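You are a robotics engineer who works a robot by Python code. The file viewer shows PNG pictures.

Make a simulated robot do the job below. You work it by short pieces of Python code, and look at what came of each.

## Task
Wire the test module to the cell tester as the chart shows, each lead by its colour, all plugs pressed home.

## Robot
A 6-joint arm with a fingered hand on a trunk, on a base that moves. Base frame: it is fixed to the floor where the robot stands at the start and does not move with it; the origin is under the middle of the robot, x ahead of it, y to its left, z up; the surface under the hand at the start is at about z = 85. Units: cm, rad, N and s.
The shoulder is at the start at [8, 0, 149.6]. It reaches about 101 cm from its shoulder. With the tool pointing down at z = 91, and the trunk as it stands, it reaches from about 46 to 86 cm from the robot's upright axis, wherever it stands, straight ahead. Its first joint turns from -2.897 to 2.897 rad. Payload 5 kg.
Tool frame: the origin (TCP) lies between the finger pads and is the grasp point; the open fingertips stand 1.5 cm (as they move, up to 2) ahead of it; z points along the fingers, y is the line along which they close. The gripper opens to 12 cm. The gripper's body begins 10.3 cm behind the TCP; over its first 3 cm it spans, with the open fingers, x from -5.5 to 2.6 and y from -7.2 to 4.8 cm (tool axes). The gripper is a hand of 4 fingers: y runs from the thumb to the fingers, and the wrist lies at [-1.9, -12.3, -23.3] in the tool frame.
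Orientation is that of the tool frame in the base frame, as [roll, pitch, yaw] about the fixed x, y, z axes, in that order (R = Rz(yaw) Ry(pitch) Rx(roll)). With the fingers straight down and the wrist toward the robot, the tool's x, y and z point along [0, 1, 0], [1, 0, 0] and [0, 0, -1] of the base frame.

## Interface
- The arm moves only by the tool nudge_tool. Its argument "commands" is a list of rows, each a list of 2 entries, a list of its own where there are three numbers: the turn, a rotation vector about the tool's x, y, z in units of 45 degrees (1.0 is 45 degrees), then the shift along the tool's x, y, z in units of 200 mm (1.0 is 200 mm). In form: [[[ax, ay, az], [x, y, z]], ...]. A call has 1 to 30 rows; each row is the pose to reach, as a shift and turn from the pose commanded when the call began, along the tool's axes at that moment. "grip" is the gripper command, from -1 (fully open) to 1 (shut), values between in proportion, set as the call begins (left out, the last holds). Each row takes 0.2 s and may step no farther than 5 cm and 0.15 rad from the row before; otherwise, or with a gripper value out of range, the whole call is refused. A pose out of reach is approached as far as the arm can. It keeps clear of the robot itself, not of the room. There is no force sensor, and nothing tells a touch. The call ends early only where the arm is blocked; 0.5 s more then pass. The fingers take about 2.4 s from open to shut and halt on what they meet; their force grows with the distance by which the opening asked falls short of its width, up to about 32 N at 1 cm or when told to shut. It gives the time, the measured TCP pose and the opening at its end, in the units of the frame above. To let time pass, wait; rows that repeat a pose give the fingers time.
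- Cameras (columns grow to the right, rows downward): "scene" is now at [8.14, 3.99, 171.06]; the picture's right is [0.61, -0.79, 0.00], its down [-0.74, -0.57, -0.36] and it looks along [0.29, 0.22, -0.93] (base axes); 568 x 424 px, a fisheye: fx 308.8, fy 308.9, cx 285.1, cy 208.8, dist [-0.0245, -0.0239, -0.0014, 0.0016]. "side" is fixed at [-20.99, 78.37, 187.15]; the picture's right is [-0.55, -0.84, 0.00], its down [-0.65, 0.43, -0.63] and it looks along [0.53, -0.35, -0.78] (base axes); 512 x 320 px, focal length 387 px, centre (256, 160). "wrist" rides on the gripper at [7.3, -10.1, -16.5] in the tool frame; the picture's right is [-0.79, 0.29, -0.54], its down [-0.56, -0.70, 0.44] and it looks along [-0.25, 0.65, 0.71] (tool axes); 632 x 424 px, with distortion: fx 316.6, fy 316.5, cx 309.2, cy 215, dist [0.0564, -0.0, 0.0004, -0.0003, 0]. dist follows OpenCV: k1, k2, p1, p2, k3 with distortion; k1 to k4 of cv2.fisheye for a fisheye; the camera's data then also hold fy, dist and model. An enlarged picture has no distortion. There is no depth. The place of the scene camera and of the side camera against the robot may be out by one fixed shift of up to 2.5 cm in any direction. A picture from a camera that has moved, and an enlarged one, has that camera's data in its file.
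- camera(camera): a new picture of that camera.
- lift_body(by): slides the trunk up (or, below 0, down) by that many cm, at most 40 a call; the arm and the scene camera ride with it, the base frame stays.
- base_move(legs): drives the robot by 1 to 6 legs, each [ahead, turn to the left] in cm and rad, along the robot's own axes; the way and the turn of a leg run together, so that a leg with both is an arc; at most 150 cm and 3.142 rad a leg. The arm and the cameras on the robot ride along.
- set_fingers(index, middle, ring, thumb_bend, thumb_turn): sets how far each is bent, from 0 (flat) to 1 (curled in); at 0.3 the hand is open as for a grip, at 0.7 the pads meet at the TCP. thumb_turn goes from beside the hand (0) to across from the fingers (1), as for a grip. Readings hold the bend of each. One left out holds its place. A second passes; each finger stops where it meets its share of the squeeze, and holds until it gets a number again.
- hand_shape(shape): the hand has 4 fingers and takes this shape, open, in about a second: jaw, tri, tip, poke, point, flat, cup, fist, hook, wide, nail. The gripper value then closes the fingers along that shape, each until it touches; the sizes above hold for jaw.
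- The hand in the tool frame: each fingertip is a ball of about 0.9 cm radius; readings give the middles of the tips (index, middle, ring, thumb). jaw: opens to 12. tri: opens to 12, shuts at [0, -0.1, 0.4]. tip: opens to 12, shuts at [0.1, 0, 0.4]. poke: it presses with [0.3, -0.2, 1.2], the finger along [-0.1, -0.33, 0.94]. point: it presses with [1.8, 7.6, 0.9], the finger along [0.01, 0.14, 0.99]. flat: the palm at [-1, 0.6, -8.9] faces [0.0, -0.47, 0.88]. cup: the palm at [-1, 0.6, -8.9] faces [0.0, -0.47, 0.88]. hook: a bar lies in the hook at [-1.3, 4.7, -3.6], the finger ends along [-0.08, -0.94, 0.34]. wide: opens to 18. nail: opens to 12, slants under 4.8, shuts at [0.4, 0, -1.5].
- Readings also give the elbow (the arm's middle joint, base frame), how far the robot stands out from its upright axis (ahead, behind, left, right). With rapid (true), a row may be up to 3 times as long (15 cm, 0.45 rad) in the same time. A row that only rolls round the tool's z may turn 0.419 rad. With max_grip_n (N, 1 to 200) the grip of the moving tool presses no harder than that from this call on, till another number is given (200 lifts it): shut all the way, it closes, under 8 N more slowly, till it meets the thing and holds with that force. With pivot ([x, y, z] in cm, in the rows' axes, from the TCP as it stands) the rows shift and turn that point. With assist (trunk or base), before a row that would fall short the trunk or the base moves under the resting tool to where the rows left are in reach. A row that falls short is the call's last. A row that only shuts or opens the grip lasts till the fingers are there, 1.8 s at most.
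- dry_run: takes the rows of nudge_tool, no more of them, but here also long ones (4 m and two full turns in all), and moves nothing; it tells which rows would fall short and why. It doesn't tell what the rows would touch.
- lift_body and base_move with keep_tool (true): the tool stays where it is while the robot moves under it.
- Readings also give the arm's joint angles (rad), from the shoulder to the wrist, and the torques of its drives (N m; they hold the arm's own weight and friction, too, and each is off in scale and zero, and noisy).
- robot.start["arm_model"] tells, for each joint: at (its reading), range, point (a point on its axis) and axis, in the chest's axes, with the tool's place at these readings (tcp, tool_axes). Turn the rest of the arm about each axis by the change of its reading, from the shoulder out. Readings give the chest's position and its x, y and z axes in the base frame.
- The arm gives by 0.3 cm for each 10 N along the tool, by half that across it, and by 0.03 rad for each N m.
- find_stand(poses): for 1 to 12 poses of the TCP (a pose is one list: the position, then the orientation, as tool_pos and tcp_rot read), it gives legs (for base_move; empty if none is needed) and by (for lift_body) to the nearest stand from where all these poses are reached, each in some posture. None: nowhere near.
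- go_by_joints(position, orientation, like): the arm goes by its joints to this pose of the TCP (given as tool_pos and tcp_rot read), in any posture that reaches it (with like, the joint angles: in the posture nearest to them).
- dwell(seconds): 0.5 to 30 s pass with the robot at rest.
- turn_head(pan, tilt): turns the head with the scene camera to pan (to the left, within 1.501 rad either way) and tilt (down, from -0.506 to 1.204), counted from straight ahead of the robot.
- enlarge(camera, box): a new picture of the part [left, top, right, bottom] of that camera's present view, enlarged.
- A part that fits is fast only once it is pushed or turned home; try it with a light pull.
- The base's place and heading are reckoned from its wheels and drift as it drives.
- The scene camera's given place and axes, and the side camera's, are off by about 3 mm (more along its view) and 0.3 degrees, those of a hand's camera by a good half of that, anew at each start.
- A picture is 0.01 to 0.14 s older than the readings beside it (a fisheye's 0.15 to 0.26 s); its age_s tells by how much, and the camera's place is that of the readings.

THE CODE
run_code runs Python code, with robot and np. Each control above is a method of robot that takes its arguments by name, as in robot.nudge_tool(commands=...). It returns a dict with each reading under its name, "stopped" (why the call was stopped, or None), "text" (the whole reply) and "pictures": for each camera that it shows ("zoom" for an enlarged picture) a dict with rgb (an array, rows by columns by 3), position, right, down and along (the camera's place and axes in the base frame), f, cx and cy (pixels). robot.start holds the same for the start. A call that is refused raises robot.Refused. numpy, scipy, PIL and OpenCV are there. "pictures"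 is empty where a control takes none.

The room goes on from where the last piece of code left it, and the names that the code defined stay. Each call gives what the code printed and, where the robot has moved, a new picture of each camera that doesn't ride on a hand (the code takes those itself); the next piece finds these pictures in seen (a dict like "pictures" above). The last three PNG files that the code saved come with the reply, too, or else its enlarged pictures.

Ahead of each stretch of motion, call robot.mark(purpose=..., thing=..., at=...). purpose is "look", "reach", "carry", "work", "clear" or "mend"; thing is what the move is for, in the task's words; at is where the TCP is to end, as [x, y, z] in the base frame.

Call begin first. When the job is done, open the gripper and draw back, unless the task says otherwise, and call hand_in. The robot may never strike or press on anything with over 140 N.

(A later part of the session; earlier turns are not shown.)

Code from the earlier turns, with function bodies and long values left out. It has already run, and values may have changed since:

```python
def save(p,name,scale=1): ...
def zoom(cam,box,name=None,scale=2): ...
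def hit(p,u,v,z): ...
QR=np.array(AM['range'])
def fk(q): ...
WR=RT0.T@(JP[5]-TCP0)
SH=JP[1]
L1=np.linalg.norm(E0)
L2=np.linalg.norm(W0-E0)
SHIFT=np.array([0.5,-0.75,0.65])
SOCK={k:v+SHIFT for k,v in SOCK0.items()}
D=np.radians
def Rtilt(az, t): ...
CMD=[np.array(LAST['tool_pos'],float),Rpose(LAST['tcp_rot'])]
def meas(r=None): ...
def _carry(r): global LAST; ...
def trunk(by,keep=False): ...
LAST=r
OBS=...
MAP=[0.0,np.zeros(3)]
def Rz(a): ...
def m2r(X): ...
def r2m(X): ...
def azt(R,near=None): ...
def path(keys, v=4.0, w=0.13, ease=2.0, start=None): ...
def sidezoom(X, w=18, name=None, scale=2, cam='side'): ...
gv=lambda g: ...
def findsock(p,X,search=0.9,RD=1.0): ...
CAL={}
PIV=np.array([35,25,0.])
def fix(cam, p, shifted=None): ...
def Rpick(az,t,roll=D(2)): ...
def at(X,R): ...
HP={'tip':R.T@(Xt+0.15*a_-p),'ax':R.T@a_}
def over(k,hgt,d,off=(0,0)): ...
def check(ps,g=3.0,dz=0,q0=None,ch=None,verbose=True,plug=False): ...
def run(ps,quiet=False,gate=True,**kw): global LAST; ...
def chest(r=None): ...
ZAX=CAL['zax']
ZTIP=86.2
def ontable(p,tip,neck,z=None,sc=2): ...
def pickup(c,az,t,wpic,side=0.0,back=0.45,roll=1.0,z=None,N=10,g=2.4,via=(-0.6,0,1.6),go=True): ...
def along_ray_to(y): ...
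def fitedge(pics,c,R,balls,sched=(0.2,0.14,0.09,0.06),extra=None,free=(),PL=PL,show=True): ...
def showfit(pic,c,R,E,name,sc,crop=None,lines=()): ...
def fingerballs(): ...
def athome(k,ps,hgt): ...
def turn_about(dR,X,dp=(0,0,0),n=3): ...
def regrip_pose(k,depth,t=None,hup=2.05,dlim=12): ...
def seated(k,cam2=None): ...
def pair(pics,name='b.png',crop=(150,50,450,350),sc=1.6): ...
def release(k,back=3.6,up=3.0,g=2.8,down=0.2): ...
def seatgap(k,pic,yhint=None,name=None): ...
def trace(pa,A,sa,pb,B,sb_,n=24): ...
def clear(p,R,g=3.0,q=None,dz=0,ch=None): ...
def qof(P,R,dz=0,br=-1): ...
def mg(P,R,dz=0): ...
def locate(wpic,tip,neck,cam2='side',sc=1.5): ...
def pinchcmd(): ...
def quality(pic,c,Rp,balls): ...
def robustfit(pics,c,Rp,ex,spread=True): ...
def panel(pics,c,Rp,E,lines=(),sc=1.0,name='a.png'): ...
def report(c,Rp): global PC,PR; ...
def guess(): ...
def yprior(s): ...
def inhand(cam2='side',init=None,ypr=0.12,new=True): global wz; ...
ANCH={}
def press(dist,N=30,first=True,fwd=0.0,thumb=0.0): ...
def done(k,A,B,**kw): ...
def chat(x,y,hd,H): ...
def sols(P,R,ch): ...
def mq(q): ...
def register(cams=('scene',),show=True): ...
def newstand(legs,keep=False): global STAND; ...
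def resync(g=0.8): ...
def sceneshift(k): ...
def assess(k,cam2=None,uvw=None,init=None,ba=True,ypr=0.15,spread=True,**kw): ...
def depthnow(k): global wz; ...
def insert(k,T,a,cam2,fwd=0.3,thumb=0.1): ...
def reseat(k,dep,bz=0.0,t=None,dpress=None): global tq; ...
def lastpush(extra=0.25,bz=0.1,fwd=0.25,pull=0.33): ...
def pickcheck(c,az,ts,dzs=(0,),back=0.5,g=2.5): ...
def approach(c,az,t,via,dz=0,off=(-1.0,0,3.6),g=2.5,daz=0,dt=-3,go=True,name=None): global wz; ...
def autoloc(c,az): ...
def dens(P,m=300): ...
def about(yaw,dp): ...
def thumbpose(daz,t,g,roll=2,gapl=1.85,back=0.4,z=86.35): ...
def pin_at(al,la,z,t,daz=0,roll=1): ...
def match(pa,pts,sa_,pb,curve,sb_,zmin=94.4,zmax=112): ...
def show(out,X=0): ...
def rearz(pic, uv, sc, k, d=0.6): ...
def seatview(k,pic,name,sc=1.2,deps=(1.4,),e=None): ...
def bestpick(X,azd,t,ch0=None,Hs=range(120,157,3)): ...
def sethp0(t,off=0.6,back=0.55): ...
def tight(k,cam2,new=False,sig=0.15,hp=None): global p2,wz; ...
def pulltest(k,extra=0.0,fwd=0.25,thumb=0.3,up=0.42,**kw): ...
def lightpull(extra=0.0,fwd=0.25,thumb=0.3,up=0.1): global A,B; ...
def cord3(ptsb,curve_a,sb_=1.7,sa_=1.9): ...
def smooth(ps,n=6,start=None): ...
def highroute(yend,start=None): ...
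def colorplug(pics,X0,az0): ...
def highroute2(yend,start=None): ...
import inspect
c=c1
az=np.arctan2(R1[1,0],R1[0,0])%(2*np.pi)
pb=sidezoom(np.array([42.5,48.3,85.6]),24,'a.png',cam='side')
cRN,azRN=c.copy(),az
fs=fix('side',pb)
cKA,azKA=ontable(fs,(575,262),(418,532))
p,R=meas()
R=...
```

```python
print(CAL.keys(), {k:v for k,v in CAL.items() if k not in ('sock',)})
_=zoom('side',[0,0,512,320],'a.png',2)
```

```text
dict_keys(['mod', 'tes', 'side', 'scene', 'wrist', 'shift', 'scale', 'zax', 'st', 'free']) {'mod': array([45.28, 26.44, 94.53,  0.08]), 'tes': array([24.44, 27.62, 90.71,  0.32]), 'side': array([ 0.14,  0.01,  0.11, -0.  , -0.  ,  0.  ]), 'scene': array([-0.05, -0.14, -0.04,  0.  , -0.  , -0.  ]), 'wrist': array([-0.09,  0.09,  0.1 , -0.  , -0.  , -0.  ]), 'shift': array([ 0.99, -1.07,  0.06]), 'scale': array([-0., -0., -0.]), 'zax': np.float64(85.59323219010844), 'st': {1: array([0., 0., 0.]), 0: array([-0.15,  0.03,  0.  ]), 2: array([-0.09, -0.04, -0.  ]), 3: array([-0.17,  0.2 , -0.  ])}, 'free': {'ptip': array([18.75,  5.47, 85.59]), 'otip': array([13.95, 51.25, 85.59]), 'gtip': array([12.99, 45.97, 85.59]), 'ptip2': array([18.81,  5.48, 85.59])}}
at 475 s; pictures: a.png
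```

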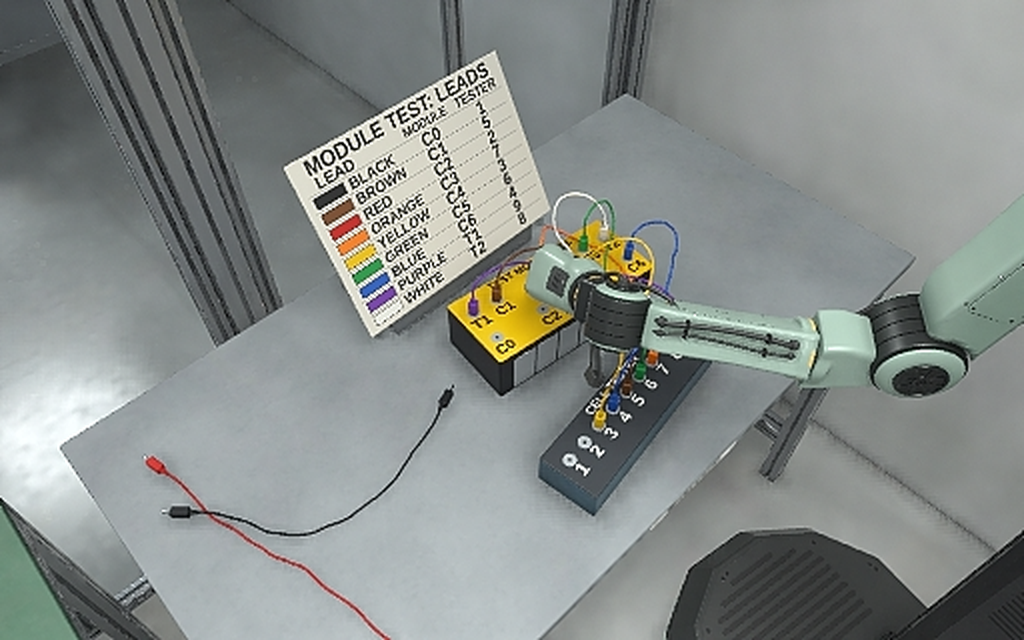

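```python
HPold=dict(HP);sethp0(38)
ops={'RN':[at(np.r_[cRN[:2],ZTIP],Rpick(azRN,D(40),D(2)))],'KA':[at(np.r_[cKA[:2],ZTIP],Rpick(azKA,D(40),D(2)))],
 '2':[over('2',0,D(d)) for d in(-52,)],'1':[over('1',0,D(d)) for d in (-52,)],'C2':[over('C2',0,D(-60))],'C0':[over('C0',0,D(-60))],'P2':[at([21,68,ZTIP],Rpick(D(100),D(40),D(2)))]}
def evalstand(x,y,hd,Hs=range(156,119,-3)):
    out={}
    for k,L in ops.items():
        best=(-9,0)
        for P,R in L:
            for H in Hs:
                for q in sols(P,R,chat(x,y,hd,H)):
                    if q[5]<0 and min(mq(q),0.25)>best[0]+1e-3: best=(round(min(float(mq(q)),0.25),2),H)
        out[k]=best
    return out
def arc(s,th,x=-15.55,y=-0.24,h=0.008):
    if abs(th)<1e-6: return x+s*np.cos(h),y+s*np.sin(h),h
    return x+s/th*(np.sin(h+th)-np.sin(h)),y-s/th*(np.cos(h+th)-np.cos(h)),h+th
for s in (8,12,16,20):
    for th in (0,0.4,0.8,1.2):
        st=arc(s,th);print(s,th,np.round(st,1),evalstand(*st))
for hd in (0.6,0.9,1.2,1.5):
    for s in (5,10,15,20):
        st=(-15.55+s*np.cos(hd),-0.24+s*np.sin(hd),hd);print('turn',hd,s,np.round(st,1),evalstand(*st))
```

```text
8 0 [-7.6 -0.2  0. ] {'RN': (-9, 0), 'KA': (-9, 0), '2': (0.24, 156), '1': (0.23, 156), 'C2': (0.25, 156), 'C0': (0.25, 156), 'P2': (0.25, 156)}
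8 0.4 [-7.8  1.4  0.4] {'RN': (0.25, 123), 'KA': (-9, 0), '2': (0.25, 156), '1': (0.25, 156), 'C2': (0.25, 156), 'C0': (0.25, 156), 'P2': (0.25, 156)}
8 0.8 [-8.4  2.9  0.8] {'RN': (0.25, 129), 'KA': (-9, 0), '2': (0.25, 156), '1': (0.25, 156), 'C2': (0.25, 156), 'C0': (0.25, 156), 'P2': (0.25, 156)}
8 1.2 [-9.4  4.1  1.2] {'RN': (0.25, 132), 'KA': (-9, 0), '2': (0.25, 141), '1': (0.25, 156), 'C2': (0.25, 156), 'C0': (0.25, 156), 'P2': (0.25, 156)}
12 0 [-3.6 -0.1  0. ] {'RN': (0.05, 120), 'KA': (-9, 0), '2': (0.21, 153), '1': (0.19, 156), 'C2': (0.25, 156), 'C0': (0.25, 156), 'P2': (0.25, 156)}
12 0.4 [-3.9  2.2  0.4] {'RN': (0.25, 129), 'KA': (-9, 0), '2': (0.25, 156), '1': (0.25, 156), 'C2': (0.25, 156), 'C0': (0.25, 156), 'P2': (0.25, 156)}
12 0.8 [-4.8  4.4  0.8] {'RN': (0.25, 138), 'KA': (-9, 0), '2': (0.24, 156), '1': (0.25, 156), 'C2': (0.25, 156), 'C0': (0.25, 156), 'P2': (0.25, 156)}
12 1.2 [-6.3  6.2  1.2] {'RN': (0.25, 138), 'KA': (-0.34, 120), '2': (0.18, 138), '1': (0.24, 147), 'C2': (0.25, 156), 'C0': (0.25, 156), 'P2': (0.25, 156)}
16 0 [ 0.4 -0.1  0. ] {'RN': (0.25, 120), 'KA': (-9, 0), '2': (0.17, 156), '1': (0.15, 153), 'C2': (0.25, 156), 'C0': (0.25, 156), 'P2': (0.25, 156)}
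16 0.4 [0.  3.  0.4] {'RN': (0.25, 135), 'KA': (-9, 0), '2': (0.18, 156), '1': (0.18, 156), 'C2': (0.25, 156), 'C0': (0.25, 156), 'P2': (0.25, 156)}
16 0.8 [-1.3  5.9  0.8] {'RN': (0.25, 141), 'KA': (-0.31, 129), '2': (0.21, 156), '1': (0.21, 156), 'C2': (0.25, 147), 'C0': (0.25, 156), 'P2': (0.25, 156)}
16 1.2 [-3.2  8.4  1.2] {'RN': (0.25, 144), 'KA': (-0.34, 129), '2': (0.11, 138), '1': (0.17, 156), 'C2': (0.25, 144), 'C0': (0.25, 156), 'P2': (0.25, 156)}
20 0 [ 4.4 -0.1  0. ] {'RN': (0.25, 126), 'KA': (-9, 0), '2': (0.13, 156), '1': (0.1, 153), 'C2': (0.25, 156), 'C0': (0.25, 156), 'P2': (0.23, 144)}
20 0.4 [3.9 3.9 0.4] {'RN': (0.25, 138), 'KA': (-0.44, 126), '2': (0.09, 156), '1': (0.1, 156), 'C2': (0.25, 156), 'C0': (0.25, 156), 'P2': (0.25, 156)}
20 0.8 [2.3 7.5 0.8] {'RN': (0.25, 147), 'KA': (-0.3, 135), '2': (0.13, 156), '1': (0.12, 156), 'C2': (0.25, 138), 'C0': (0.25, 156), 'P2': (0.25, 156)}
20 1.2 [-0.1 10.5  1.2] {'RN': (0.25, 147), 'KA': (-0.18, 138), '2': (0.04, 141), '1': (0.12, 156), 'C2': (0.23, 138), 'C0': (0.25, 156), 'P2': (0.25, 156)}
turn 0.6 5 [-11.4   2.6   0.6] {'RN': (0.25, 123), 'KA': (-9, 0), '2': (0.25, 156), '1': (0.25, 156), 'C2': (0.25, 156), 'C0': (0.25, 156), 'P2': (0.25, 156)}
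turn 0.6 10 [-7.3  5.4  0.6] {'RN': (0.25, 135), 'KA': (-9, 0), '2': (0.25, 156), '1': (0.25, 156), 'C2': (0.25, 156), 'C0': (0.25, 156), 'P2': (0.25, 156)}
turn 0.6 15 [-3.2  8.2  0.6] {'RN': (0.25, 144), 'KA': (-0.35, 129), '2': (0.2, 156), '1': (0.23, 156), 'C2': (0.25, 144), 'C0': (0.25, 156), 'P2': (0.25, 156)}
turn 0.6 20 [ 1.  11.1  0.6] {'RN': (0.25, 147), 'KA': (-0.27, 138), '2': (0.12, 156), '1': (0.11, 156), 'C2': (0.2, 138), 'C0': (0.25, 156), 'P2': (0.25, 156)}
turn 0.9 5 [-12.4   3.7   0.9] {'RN': (0.25, 126), 'KA': (-9, 0), '2': (0.25, 156), '1': (0.25, 156), 'C2': (0.25, 156), 'C0': (0.25, 156), 'P2': (0.25, 156)}
turn 0.9 10 [-9.3  7.6  0.9] {'RN': (0.25, 138), 'KA': (-9, 0), '2': (0.21, 138), '1': (0.25, 144), 'C2': (0.25, 156), 'C0': (0.25, 156), 'P2': (0.25, 156)}
turn 0.9 15 [-6.2 11.5  0.9] {'RN': (0.25, 147), 'KA': (-0.26, 132), '2': (0.1, 135), '1': (0.14, 144), 'C2': (0.25, 141), 'C0': (0.25, 156), 'P2': (0.25, 156)}
turn 0.9 20 [-3.1 15.4  0.9] {'RN': (0.25, 153), 'KA': (-0.17, 141), '2': (0.01, 135), '1': (0.06, 144), 'C2': (0.17, 138), 'C0': (0.25, 147), 'P2': (0.23, 126)}
turn 1.2 5 [-13.7   4.4   1.2] {'RN': (0.25, 126), 'KA': (-9, 0), '2': (0.25, 156), '1': (0.25, 156), 'C2': (0.25, 156), 'C0': (0.25, 156), 'P2': (0.25, 156)}
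turn 1.2 10 [-11.9   9.1   1.2] {'RN': (0.25, 138), 'KA': (-9, 0), '2': (0.22, 132), '1': (0.25, 138), 'C2': (0.25, 156), 'C0': (0.25, 156), 'P2': (0.25, 156)}
turn 1.2 15 [-10.1  13.7   1.2] {'RN': (0.25, 144), 'KA': (-0.22, 129), '2': (0.1, 132), '1': (0.17, 132), 'C2': (0.25, 156), 'C0': (0.25, 156), 'P2': (0.25, 156)}
turn 1.2 20 [-8.3 18.4  1.2] {'RN': (0.25, 150), 'KA': (-0.13, 138), '2': (-0.07, 129), '1': (0.03, 132), 'C2': (0.25, 138), 'C0': (0.25, 156), 'P2': (0.21, 126)}
turn 1.5 5 [-15.2   4.7   1.5] {'RN': (0.21, 123), 'KA': (-9, 0), '2': (0.25, 156), '1': (0.25, 156), 'C2': (0.25, 156), 'C0': (0.25, 156), 'P2': (0.25, 156)}
turn 1.5 10 [-14.8   9.7   1.5] {'RN': (0.23, 132), 'KA': (-9, 0), '2': (0.25, 132), '1': (0.25, 138), 'C2': (0.25, 156), 'C0': (0.25, 156), 'P2': (0.25, 156)}
turn 1.5 15 [-14.5  14.7   1.5] {'RN': (0.22, 141), 'KA': (-9, 0), '2': (0.14, 132), '1': (0.19, 132), 'C2': (0.25, 156), 'C0': (0.25, 156), 'P2': (0.25, 156)}
turn 1.5 20 [-14.1  19.7   1.5] {'RN': (0.24, 144), 'KA': (-0.23, 126), '2': (0.04, 132), '1': (0.09, 132), 'C2': (0.25, 156), 'C0': (0.25, 156), 'P2': (0.25, 156)}
at 475 s; pictures: none, as the robot has not moved
```

```python
s0=fix('side',dict(robot.camera(camera='side')['pictures']['side']),shifted=False)
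for uv in [(407.5,210),(500,270),(386,239),(340,320),(336,297),(350,273),(388,264),(406,266),(440,290)]: print(uv,hit(s0,*uv,0),hit(s0,*uv,25))
sc=fix('scene',dict(robot.camera(camera='scene')['pictures']['scene']),shifted=False)
print(sc['position'])
pB=sidezoom(np.array([46,90,85.6]),36,'a.png',cam='side')
for s,th in [(8,0.8),(10,0.8),(10,0.6),(12,0.6),(12,0.8),(14,0.6)]:
    st=arc(s,th)
    P,R=ops['RN'][0]
    for H in (126,130,134,138):
        ch=chat(*st,H);qq=[q for q in sols(P,R,ch) if q[5]<0]
        if qq: print(s,th,H,qq[0],'%.2f'%mq(qq[0]),{k:(round(float(v[0]),1),v[1]) for k,v in clear(P,R,2.5,qq[0],0,ch).items() if v[0]<9 and k!='table'},(fk(qq[0])[2]@ch[1].T+ch[0])[2])
```

```text
(407.5, 210) [ 30.15 -57.85   0.  ] [ 23.43 -39.85  25.  ]
(500, 270) [-20.3  -70.27   0.  ] [-20.28 -50.61  25.  ]
(386, 239) [ 23.76 -34.63   0.  ] [ 17.9  -19.73  25.  ]
(340, 320) [ 5.43 13.55  0.  ] [ 2.01 22.   25.  ]
(336, 297) [14.66  8.06  0.  ] [10.01 17.25 25.  ]
(350, 273) [20.05 -5.77  0.  ] [14.69  5.27 25.  ]
(388, 264) [ 13.02 -25.25   0.  ] [  8.6  -11.61  25.  ]
(406, 266) [  7.23 -32.13   0.  ] [  3.57 -17.57  25.  ]
(440, 290) [-10.57 -36.73   0.  ] [-11.85 -21.55  25.  ]
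[ -6.37   2.8  176.71]
8 0.8 126 [-0.24  0.89  0.    0.77  0.94 -1.71 -0.64] 0.30 {'tester': (5.3, 'arm'), 'plugs': (4.5, 'arm/3')} [ 14.14  38.17 103.44]
8 0.8 130 [-0.24  0.91  0.    0.61  0.93 -1.63 -0.75] 0.36 {'plugs': (8.3, 'arm/3')} [ 14.35  38.54 108.1 ]
10 0.8 126 [-0.26  0.83  0.    0.9   0.95 -1.73 -0.58] 0.27 {'tester': (3.1, 'arm'), 'plugs': (2.6, 'arm/3'), 'cord': (8.8, 'arm/brown')} [ 14.67  37.89 101.28]
10 0.8 130 [-0.26  0.83  0.    0.77  0.94 -1.66 -0.68] 0.34 {'tester': (7.2, 'arm'), 'plugs': (5.7, 'arm/3')} [ 14.71  37.96 105.39]
10 0.8 134 [-0.26  0.86  0.    0.59  0.93 -1.57 -0.8 ] 0.34 {} [ 15.09  38.66 110.48]
10 0.6 126 [-0.49  0.87  0.    0.81  0.95 -1.68 -0.6 ] 0.33 {'tester': (4.7, 'arm'), 'plugs': (2.9, 'arm/3'), 'cord': (8.1, 'arm/brown')} [ 15.68  37.32 102.83]
10 0.6 130 [-0.49  0.89  0.    0.66  0.94 -1.6  -0.7 ] 0.40 {'plugs': (6.7, 'arm/3')} [ 15.82  37.6  107.3 ]
10 0.6 134 [-0.49  0.96  0.    0.39  0.94 -1.49 -0.86] 0.14 {} [ 16.53  38.99 113.82]
12 0.6 126 [-0.51  0.82  0.    0.91  0.95 -1.7  -0.54] 0.31 {'tester': (2.8, 'arm'), 'plugs': (1.1, 'arm/3'), 'cord': (7.0, 'arm/brown')} [ 16.35  37.04 101.01]
12 0.6 130 [-0.51  0.82  0.    0.79  0.94 -1.63 -0.64] 0.38 {'tester': (6.9, 'arm'), 'plugs': (4.4, 'arm/3'), 'cord': (8.5, 'arm/brown')} [ 16.36  37.08 105.07]
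12 0.6 134 [-0.51  0.85  0.    0.62  0.94 -1.54 -0.76] 0.37 {'plugs': (9.0, 'arm/3')} [ 16.68  37.72 110.03]
12 0.8 126 [-0.28  0.77  0.    1.    0.96 -1.75 -0.53] 0.26 {'tester': (1.3, 'arm'), 'plugs': (1.0, 'arm/3'), 'cord': (7.9, 'arm/brown')} [15.27 37.7  99.52]
12 0.8 130 [-0.28  0.77  0.    0.9   0.94 -1.68 -0.62] 0.32 {'tester': (5.2, 'arm'), 'plugs': (3.7, 'arm/3'), 'cord': (8.8, 'arm/brown')} [ 15.21  37.58 103.36]
12 0.8 134 [-0.28  0.78  0.    0.75  0.94 -1.61 -0.72] 0.40 {'plugs': (7.4, 'arm/3')} [ 15.38  37.92 107.82]
12 0.8 138 [-0.28  0.84  0.    0.52  0.94 -1.5  -0.86] 0.27 {} [ 16.04  39.16 113.6 ]
14 0.6 126 [-0.53  0.77  0.    1.01  0.95 -1.7  -0.49] 0.30 {'tester': (1.3, 'arm'), 'plugs': (-0.6, 'arm/3'), 'cord': (6.1, 'arm/brown')} [17.07 36.82 99.49]
14 0.6 130 [-0.53  0.77  0.    0.9   0.94 -1.64 -0.58] 0.37 {'tester': (5.2, 'arm'), 'plugs': (2.5, 'arm/3'), 'cord': (7.1, 'arm/brown')} [ 17.01  36.69 103.33]
14 0.6 134 [-0.53  0.78  0.    0.75  0.94 -1.56 -0.69] 0.45 {'plugs': (6.6, 'arm/3')} [ 17.17  37.03 107.77]
14 0.6 138 [-0.53  0.83  0.    0.53  0.95 -1.46 -0.83] 0.28 {} [ 17.74  38.29 113.52]
at 475 s; pictures: a.png
```

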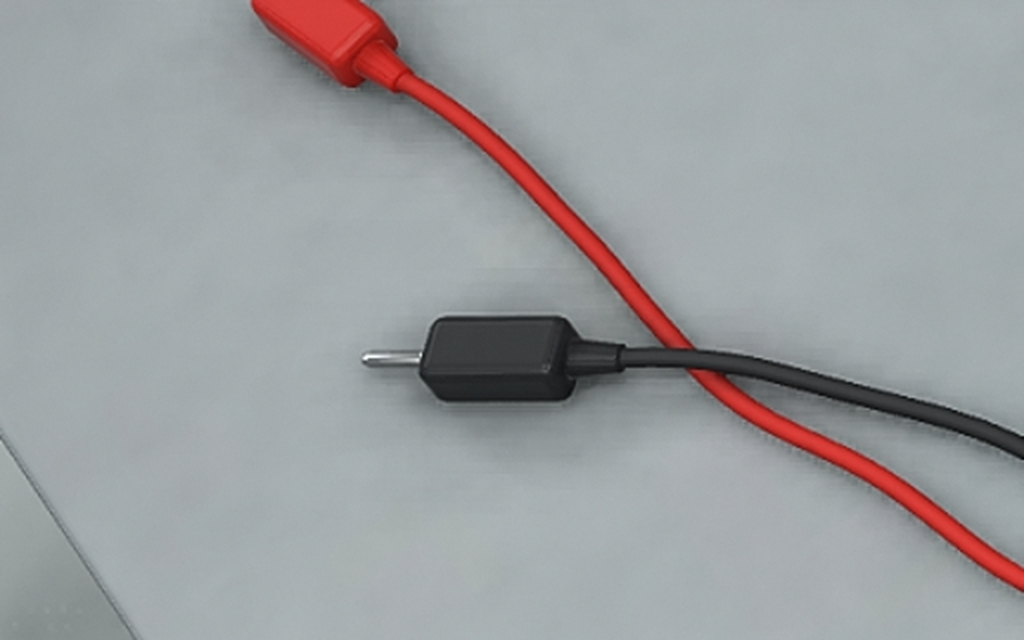

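```python
print(PIV)
fsB=fix('side',pB);cKB,azKB=ontable(fsB,(362,358),(624,357))
st=arc(10,0.8);chN=chat(*st,132.0);c_,C_=chest()
a_=np.array([np.cos(azRN),np.sin(azRN),0]);l_=np.array([-a_[1],a_[0],0])
hov=at(cRN-1.0*a_+0.2*l_+[0,0,3.8],Rpick(azRN,D(37),D(1)))
top=(c_+C_@chN[1].T@(hov[0]-chN[0]),C_@chN[1].T@hov[1]);print('top',top[0],np.degrees(azt(top[1])),'now',np.degrees(azt(CMD[1])))
keys=[(np.array([38.2,29,104.5]),Rtilt(D(120),D(-46))),(np.array([38.5,33,111]),Rtilt(D(135),D(-15))),top]
ps=path(keys,v=4.5,w=0.14);m,q=check(ps,2.8)
```

```text
[35. 25.  0.]
centre [45.44 89.78 85.58] az 57.0 len 5.18
top [ 46.33  34.37 112.72] [160.99  36.99] now [118.02 -50.15]
16 rows; margin (0.32, 5.0, 13.0) elbow x 15.2 max dq 0.23 q end [-0.26  0.83  0.    0.84  0.9  -1.68 -0.65] {'module': (4.4, 'index0', 0), 'plugs': (3.7, 'thumb0/C4', 0), 'cord': (4.4, 'index0/purple', 0)}
at 475 s; pictures: none, as the robot has not moved
```

```python
COL='red'
robot.mark(purpose='reach',thing='red lead, near plug',at=(cRN+[0,0,1]).tolist())
run(ps,grip=gv(2.5))
newstand([[10,0.8]])
r=robot.turn_head(pan=0.05,tilt=1.2);_carry(r);print(r['text'])
```

```text
t 478.7 pos [46.45, 34.29, 112.78] err [ 0.12 -0.08  0.06] rot err [0.003, 0.006, -0.001] gap 2.62 tips [0.09, 2.17, 0.45] [0.05, -2.27, 0.32]
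t 481.7 stopped None pos [11.43, 72.24, 112.69] rot [3.119, -0.653, -2.658] gap 2.62 q [-0.257, 0.834, 0.0, 0.827, 0.902, -1.682, -0.654] chest [-6.6, 3.38, 155.09] base [-6.8, 3.62, 0.807]
t: 483.1
tool_pos: [11.42, 72.27, 112.67]
tcp_rot: [3.119, -0.653, -2.658]
finger_gap: 2.62
shape: tip
bend: [0.6, 0.93, 0.95, 0.61, 1.0]
fingertips: [[0.09, 2.17, 0.45], [-1.2, -0.53, -5.57], [-3.25, -0.8, -6.66], [0.05, -2.27, 0.32]]
joint angles: [-0.257, 0.834, 0.0, 0.827, 0.902, -1.682, -0.654]
joint torques: [-1.47, 28.17, 0.29, 7.12, 2.18, 0.31, 0.2]
elbow: [14.61, 37.84, 130.79]
trunk travel left (down, up): [-83.0, 1.0]
robot x, y, heading: [-6.81, 3.62, 0.805]
stands out: [78.3, 29.6, 39.0, 33.8]
chest position: [-6.65, 3.43, 155.09]
chest axes: [[0.6894, 0.7244, -0.0001], [-0.7244, 0.6894, -0.0001], [0.0, 0.0002, 1.0]]
head pan, tilt: [0.052, 1.201]
at 483 s; pictures: scene, side
```

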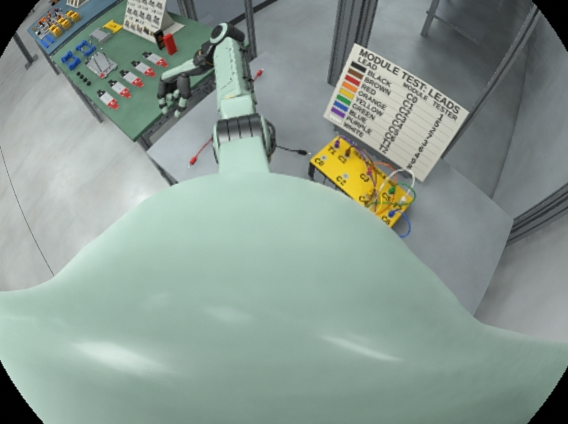

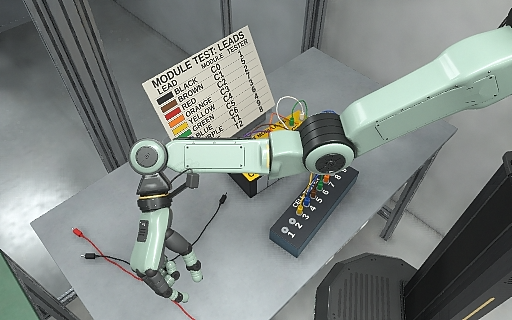

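```python
import copy
SOCKold=copy.deepcopy(SOCK);CALold=copy.deepcopy(CAL);MAPold=copy.deepcopy(MAP);mRN=r2m(cRN);mKA=r2m(cKA);mKB=r2m(cKB)
f=fix('scene',sidezoom(m2r(SOCK['C2']+[0,4,0]),40,'a.png',cam='scene'))
for k in ('C2','C0'):
    X,s=findsock(f,m2r(SOCK[k]),1.3);print(k,X-m2r(SOCK[k]),s)
f2=fix('scene',sidezoom(cRN,30,None,cam='scene'))
c1,R1,_,E=fitedge([f2],cRN,Rz(azRN),fingerballs(),(0.5,0.25,0.15,0.09),extra=lambda c,R:[R[2,0]/0.03,R[2,1]/0.05,(c[2]-ZAX)/0.01],show=False);showfit(f2,c1,R1,E[0],'b.png',1.0)
print(c1-cRN,np.degrees(np.arctan2(R1[1,0],R1[0,0])))
wz=sidezoom(cRN,50,'c.png',cam='wrist')
```

```text
C2 [-0.01 -0.11  0.  ] 0.9701707363128662
C0 [ 0.04 -0.12  0.  ] 0.9709034562110901
[ 0.2   0.03 -0.  ] -152.993528443168
at 483 s; pictures: a.png, b.png, c.png
```

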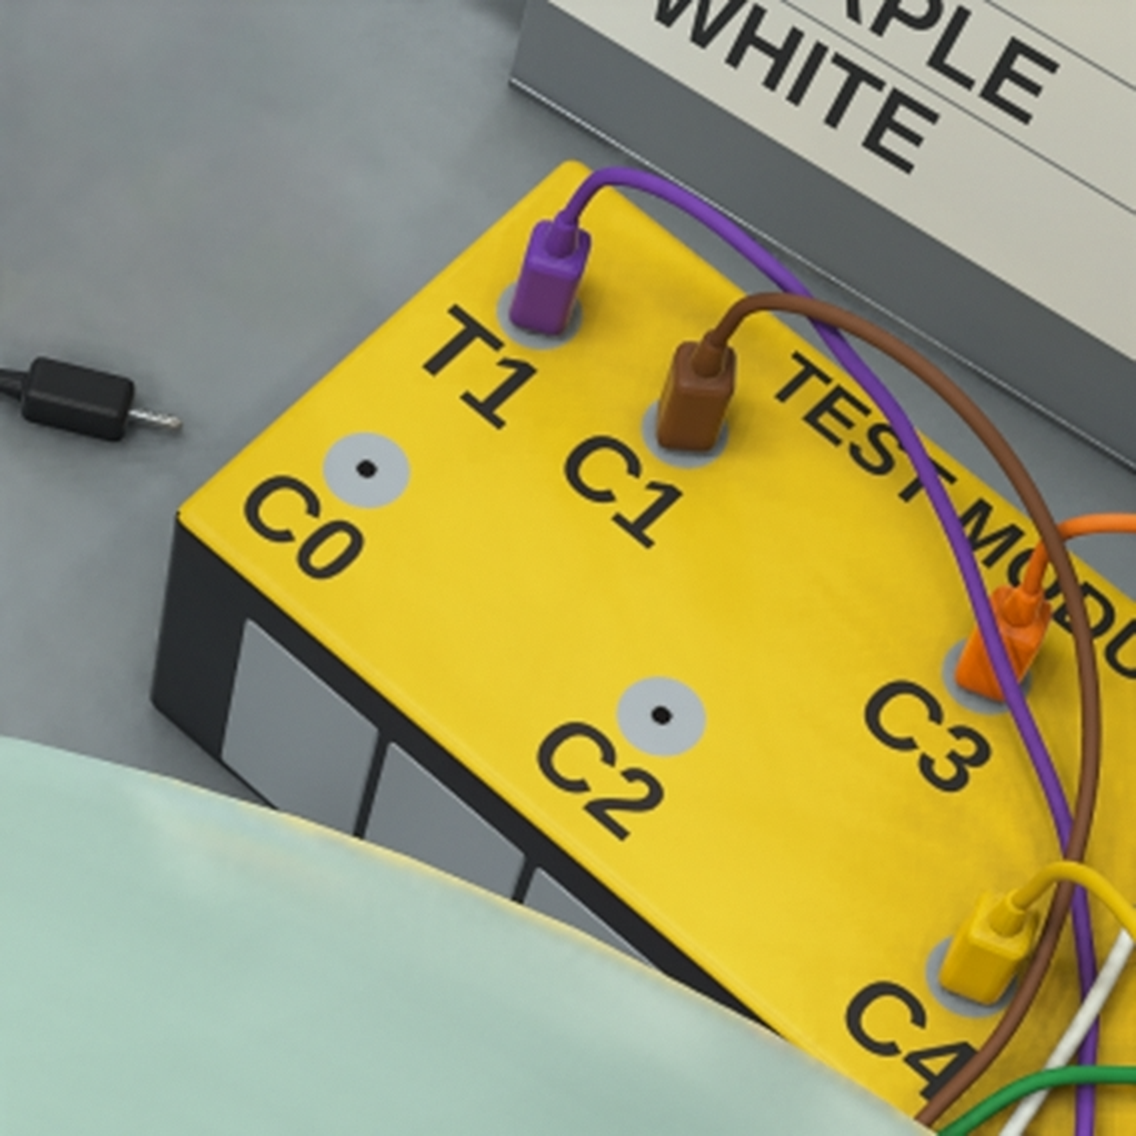

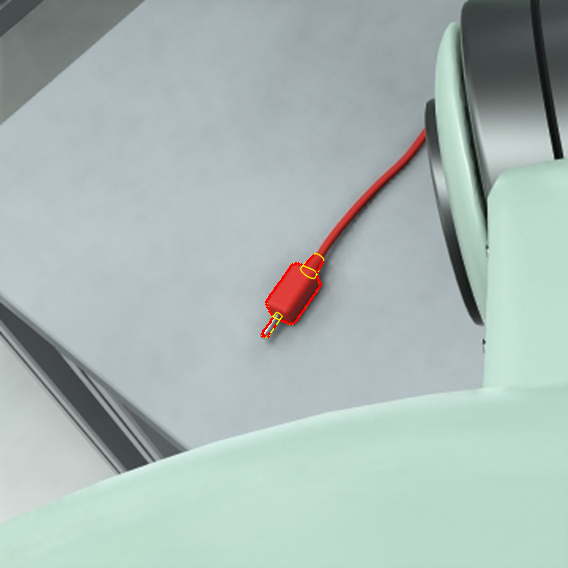

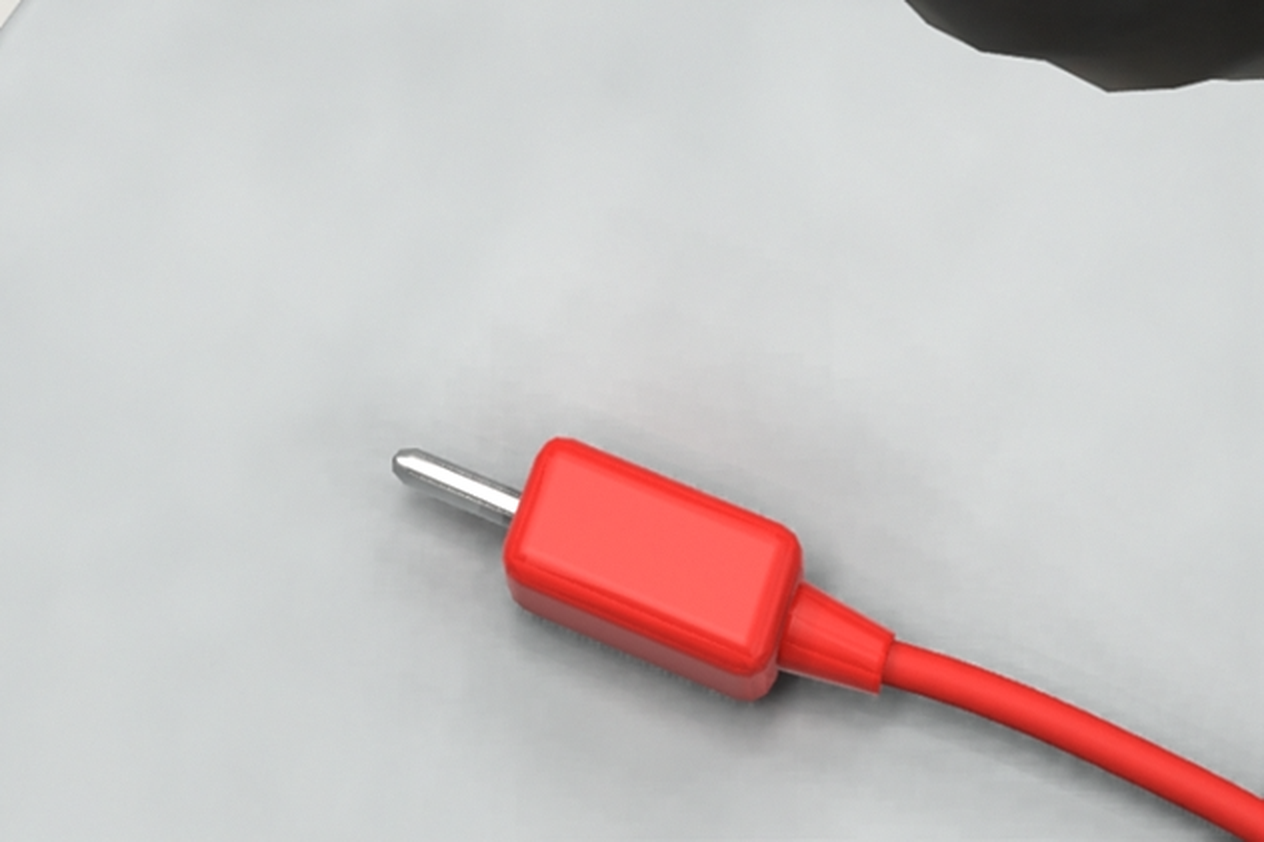

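```python
p,R=meas();q=np.array(LAST['joint angles']);print({k:(round(float(v[0]),1),v[1]) for k,v in clear(p-[0,0,23],R,2.5,q,-23).items() if v[0]<9})
trunk(-23);resync()
wz=sidezoom((cRN+meas()[0])/2,90,None,cam='wrist');c,az=autoloc(c1,azRN)
```

```text
{'table': (3.6, 'index0'), 'plugs': (7.6, 'arm/3')}
t 486.4 stopped None pos [11.41, 72.2, 89.75] rot [3.118, -0.652, -2.659] gap 2.62 q [-0.257, 0.836, 0.0, 0.824, 0.902, -1.681, -0.656] chest [-6.84, 3.64, 131.92] base [-6.81, 3.62, 0.805]
plug at [10.43 71.8  85.58] az 202.5 q 31 moved [-0.23  0.08  0.  ]
at 486 s; pictures: scene, side, a.png
```

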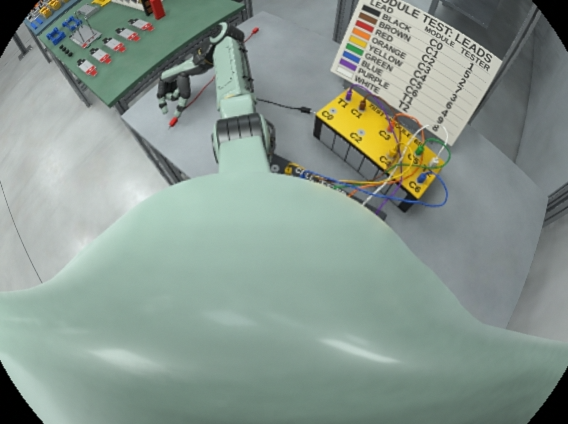

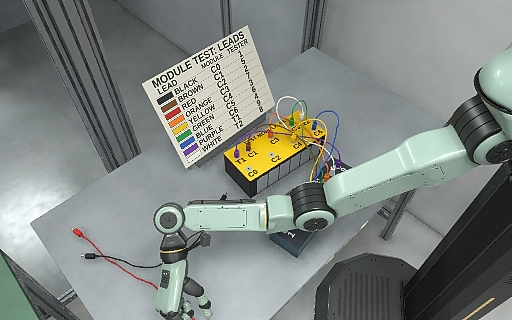

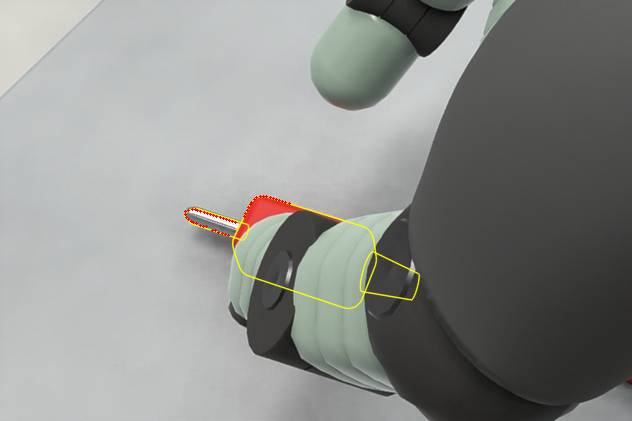

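```python
az=D(203.3)
pickup(c,az+D(1),D(40),wz,back=0.6,roll=1.5,z=86.08,N=12,g=2.5)
sethp0(40);inhand(None);along_ray_to(-0.25)
```

```text
5 rows; margin (0.33, 5.0, 0.0) elbow x 39.7 max dq 0.05 q end [-0.25  0.83  0.    0.71  0.93 -1.61 -0.7 ] {'table': (0.3, 'thumb0', 4)}
t 487.9 pos [11.38, 72.21, 86.64] err [0.18 0.03 0.26] rot err [0.002, 0.003, -0.003] gap 2.63 tips [0.09, 2.17, 0.45] [0.1, -2.26, 0.35]
tips [[10.16, 74.05, 86.42], [12.02, 70.03, 86.37]] aim [10.98 72.04 86.08]
t 489.4 pos [11.33, 72.14, 86.41] err [ 0.13 -0.04  0.03] rot err [0.002, 0.003, -0.003] gap 1.0 tips [0.28, 1.35, 0.49] [0.17, -1.36, 0.34]
edge fit: n [71] inliers 0.93 sd tip [0.1  0.05 0.16]
centre [10.13 71.97 85.  ] elev -0.6
t_eff 40.6 skew -4.2 pinch in plug [-0.72 -0.48 -1.2 ] tip [2.1  0.09 3.66]
tip [ 2.37 -0.44  2.62]
at 489 s; pictures: scene, side, a.png
```

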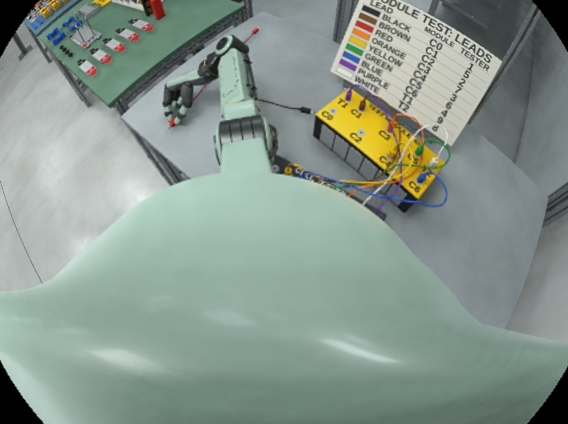

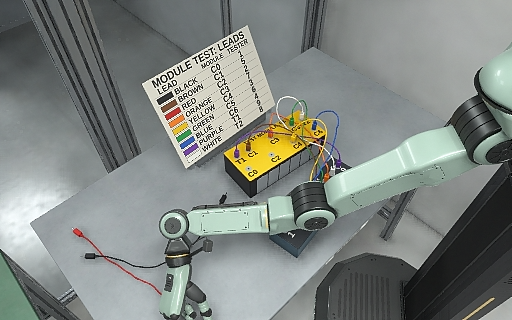

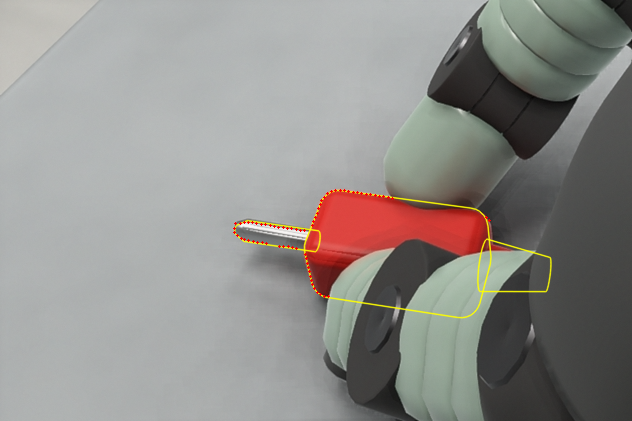

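```python
resync()
keys=[at([11.0,72,89.5],Rtilt(D(204),D(37))),at([11.5,71.5,95],Rtilt(D(198),D(10))),at([13,70,103],Rtilt(D(182),D(-52)))]
ps=path(keys,v=4.0,w=0.13);m,q=check(ps,1.0,plug=True)
ch=chest();print((fk(q)[2]@ch[1].T+ch[0]))
```

```text
16 rows; margin (0.26, 5.0, 6.0) elbow x 22.8 max dq 0.22 q end [-0.82  0.46  0.    1.92 -0.7  -1.52 -0.6 ] {'tester': (4.7, 'arm', 5), 'table': (1.3, 'index0', 0), 'plugs': (5.7, 'arm/3', 3), 'pin': (1.1, 'table', 0)}
[[ -1.32   9.38 142.43]
 [ -1.32   9.38 131.93]
 [ -2.55  30.96  97.21]
 [ -3.14  41.24 102.41]
 [ -4.04  57.15 119.16]
 [  0.22  61.51 115.72]]
at 489 s; pictures: none, as the robot has not moved
```

```python
robot.mark(purpose='carry',thing='red plug to tester socket 2',at=over('2',0.3,D(-52))[0].tolist())
trunk(23);resync()
_=sidezoom(np.array([38,80,88.]),90,'a.png',cam='side')
_=sidezoom(np.array([38,80,88.]),60,'b.png',cam='scene')
```

```text
t 492.4 stopped None pos [11.25, 72.05, 109.3] rot [3.103, -0.7, -2.696] gap 0.75 q [-0.246, 0.82, 0.0, 0.737, 0.934, -1.609, -0.689] chest [-6.71, 3.56, 154.7] base [-6.81, 3.61, 0.805]
at 493 s; pictures: scene, side, a.png, b.png
```

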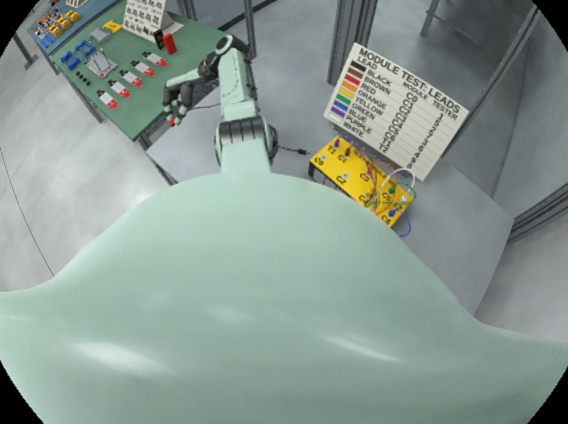

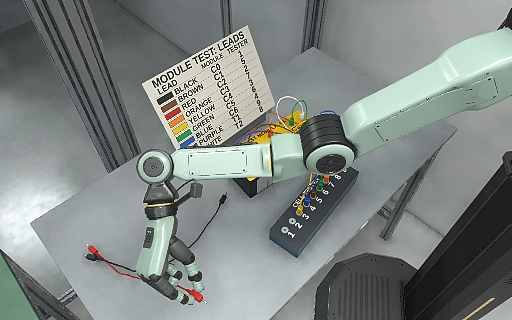

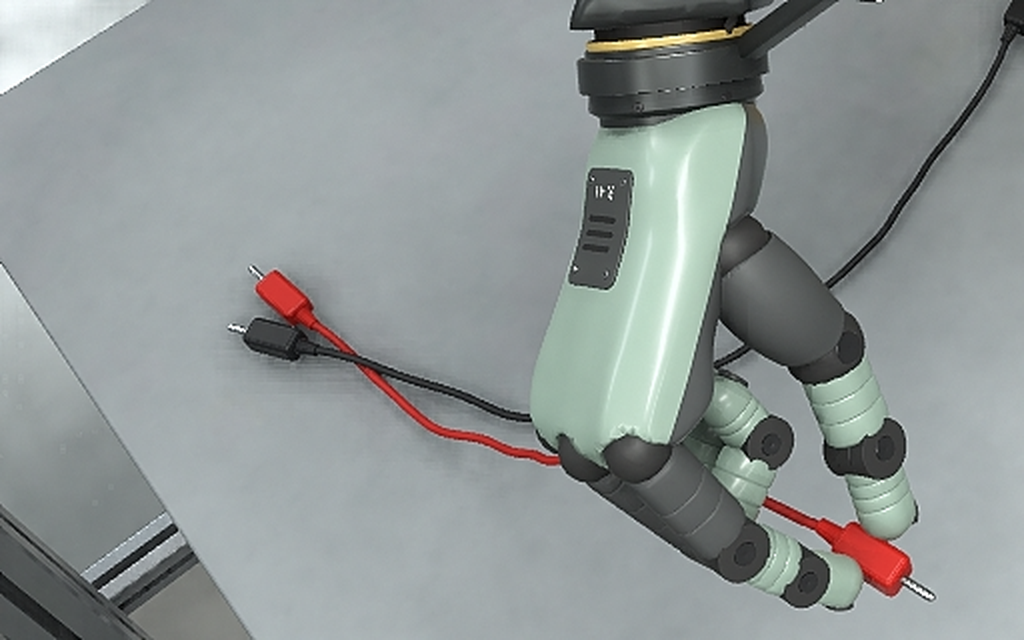

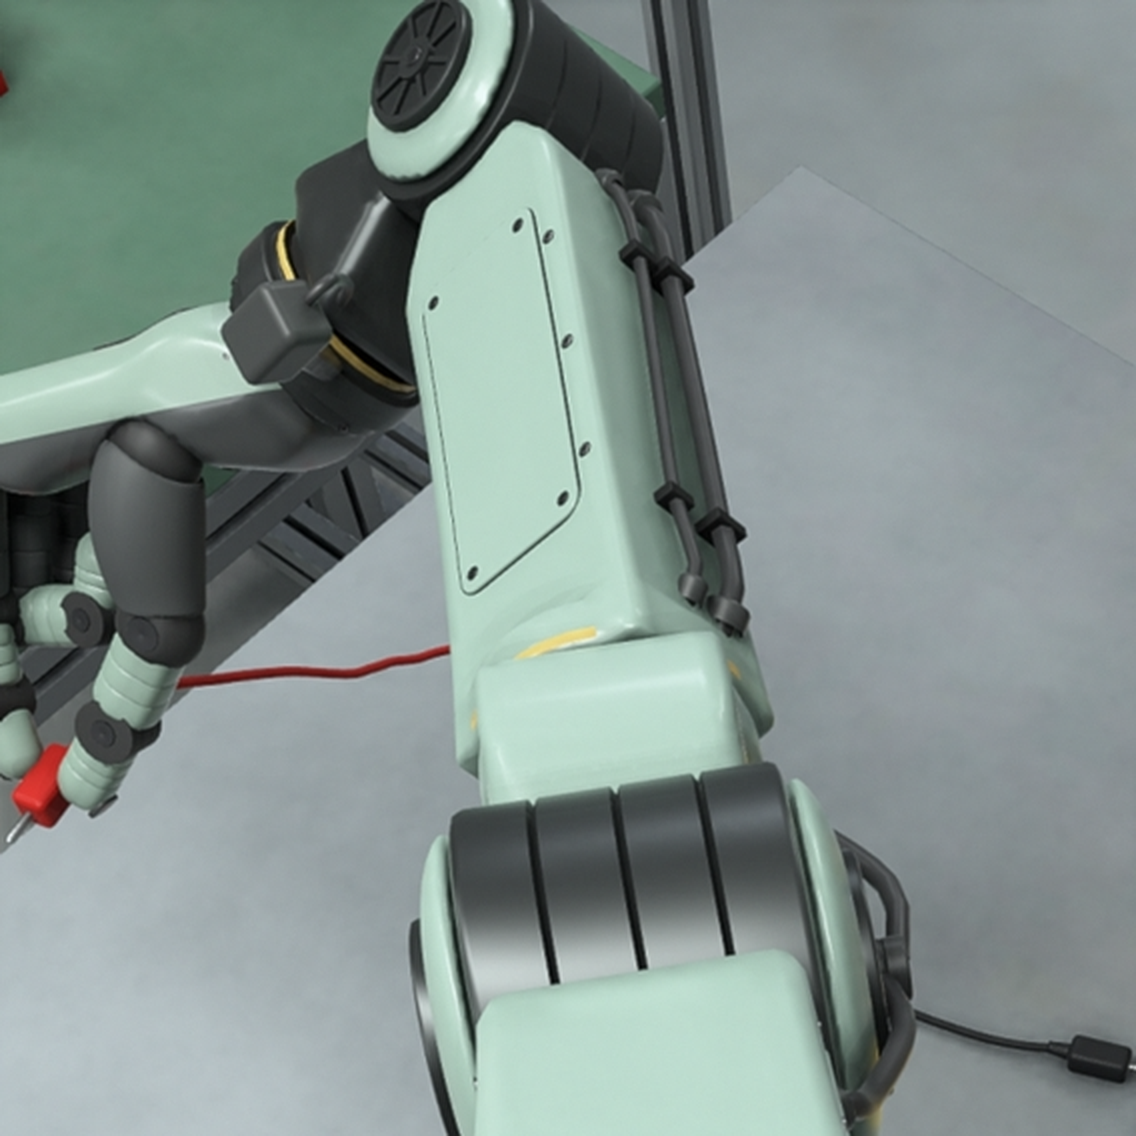

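```python
keys=[at([11.0,71.5,113],Rtilt(D(198),D(10))),at([12,70,120],Rtilt(D(182),D(-52)))]
ps=path(keys,v=4.0,w=0.11);m,q=check(ps,1.0,plug=True)
if m>0.05: run(ps,grip=1,max_grip_n=18);resync()
_=sidezoom(np.array([30,75,95.]),100,'a.png',cam='side')
_=sidezoom(np.array([28,75,90.]),60,'b.png',cam='scene')
save(robot.camera(camera='wrist')['pictures']['wrist'],'c.png',2)
```

```text
18 rows; margin (0.36, 5.0, 4.0) elbow x 20.5 max dq 0.17 q end [-0.84  0.38  0.    1.85 -0.73 -1.42 -0.49] {}
t 497.2 pos [11.66, 70.02, 120.36] err [-0.03 -0.02  0.08] rot err [-0.001, -0.006, 0.009] gap 0.97 tips [0.21, 1.28, 0.48] [0.27, -1.52, 0.34]
at 499 s; pictures: scene, side, a.png, b.png, c.png
```

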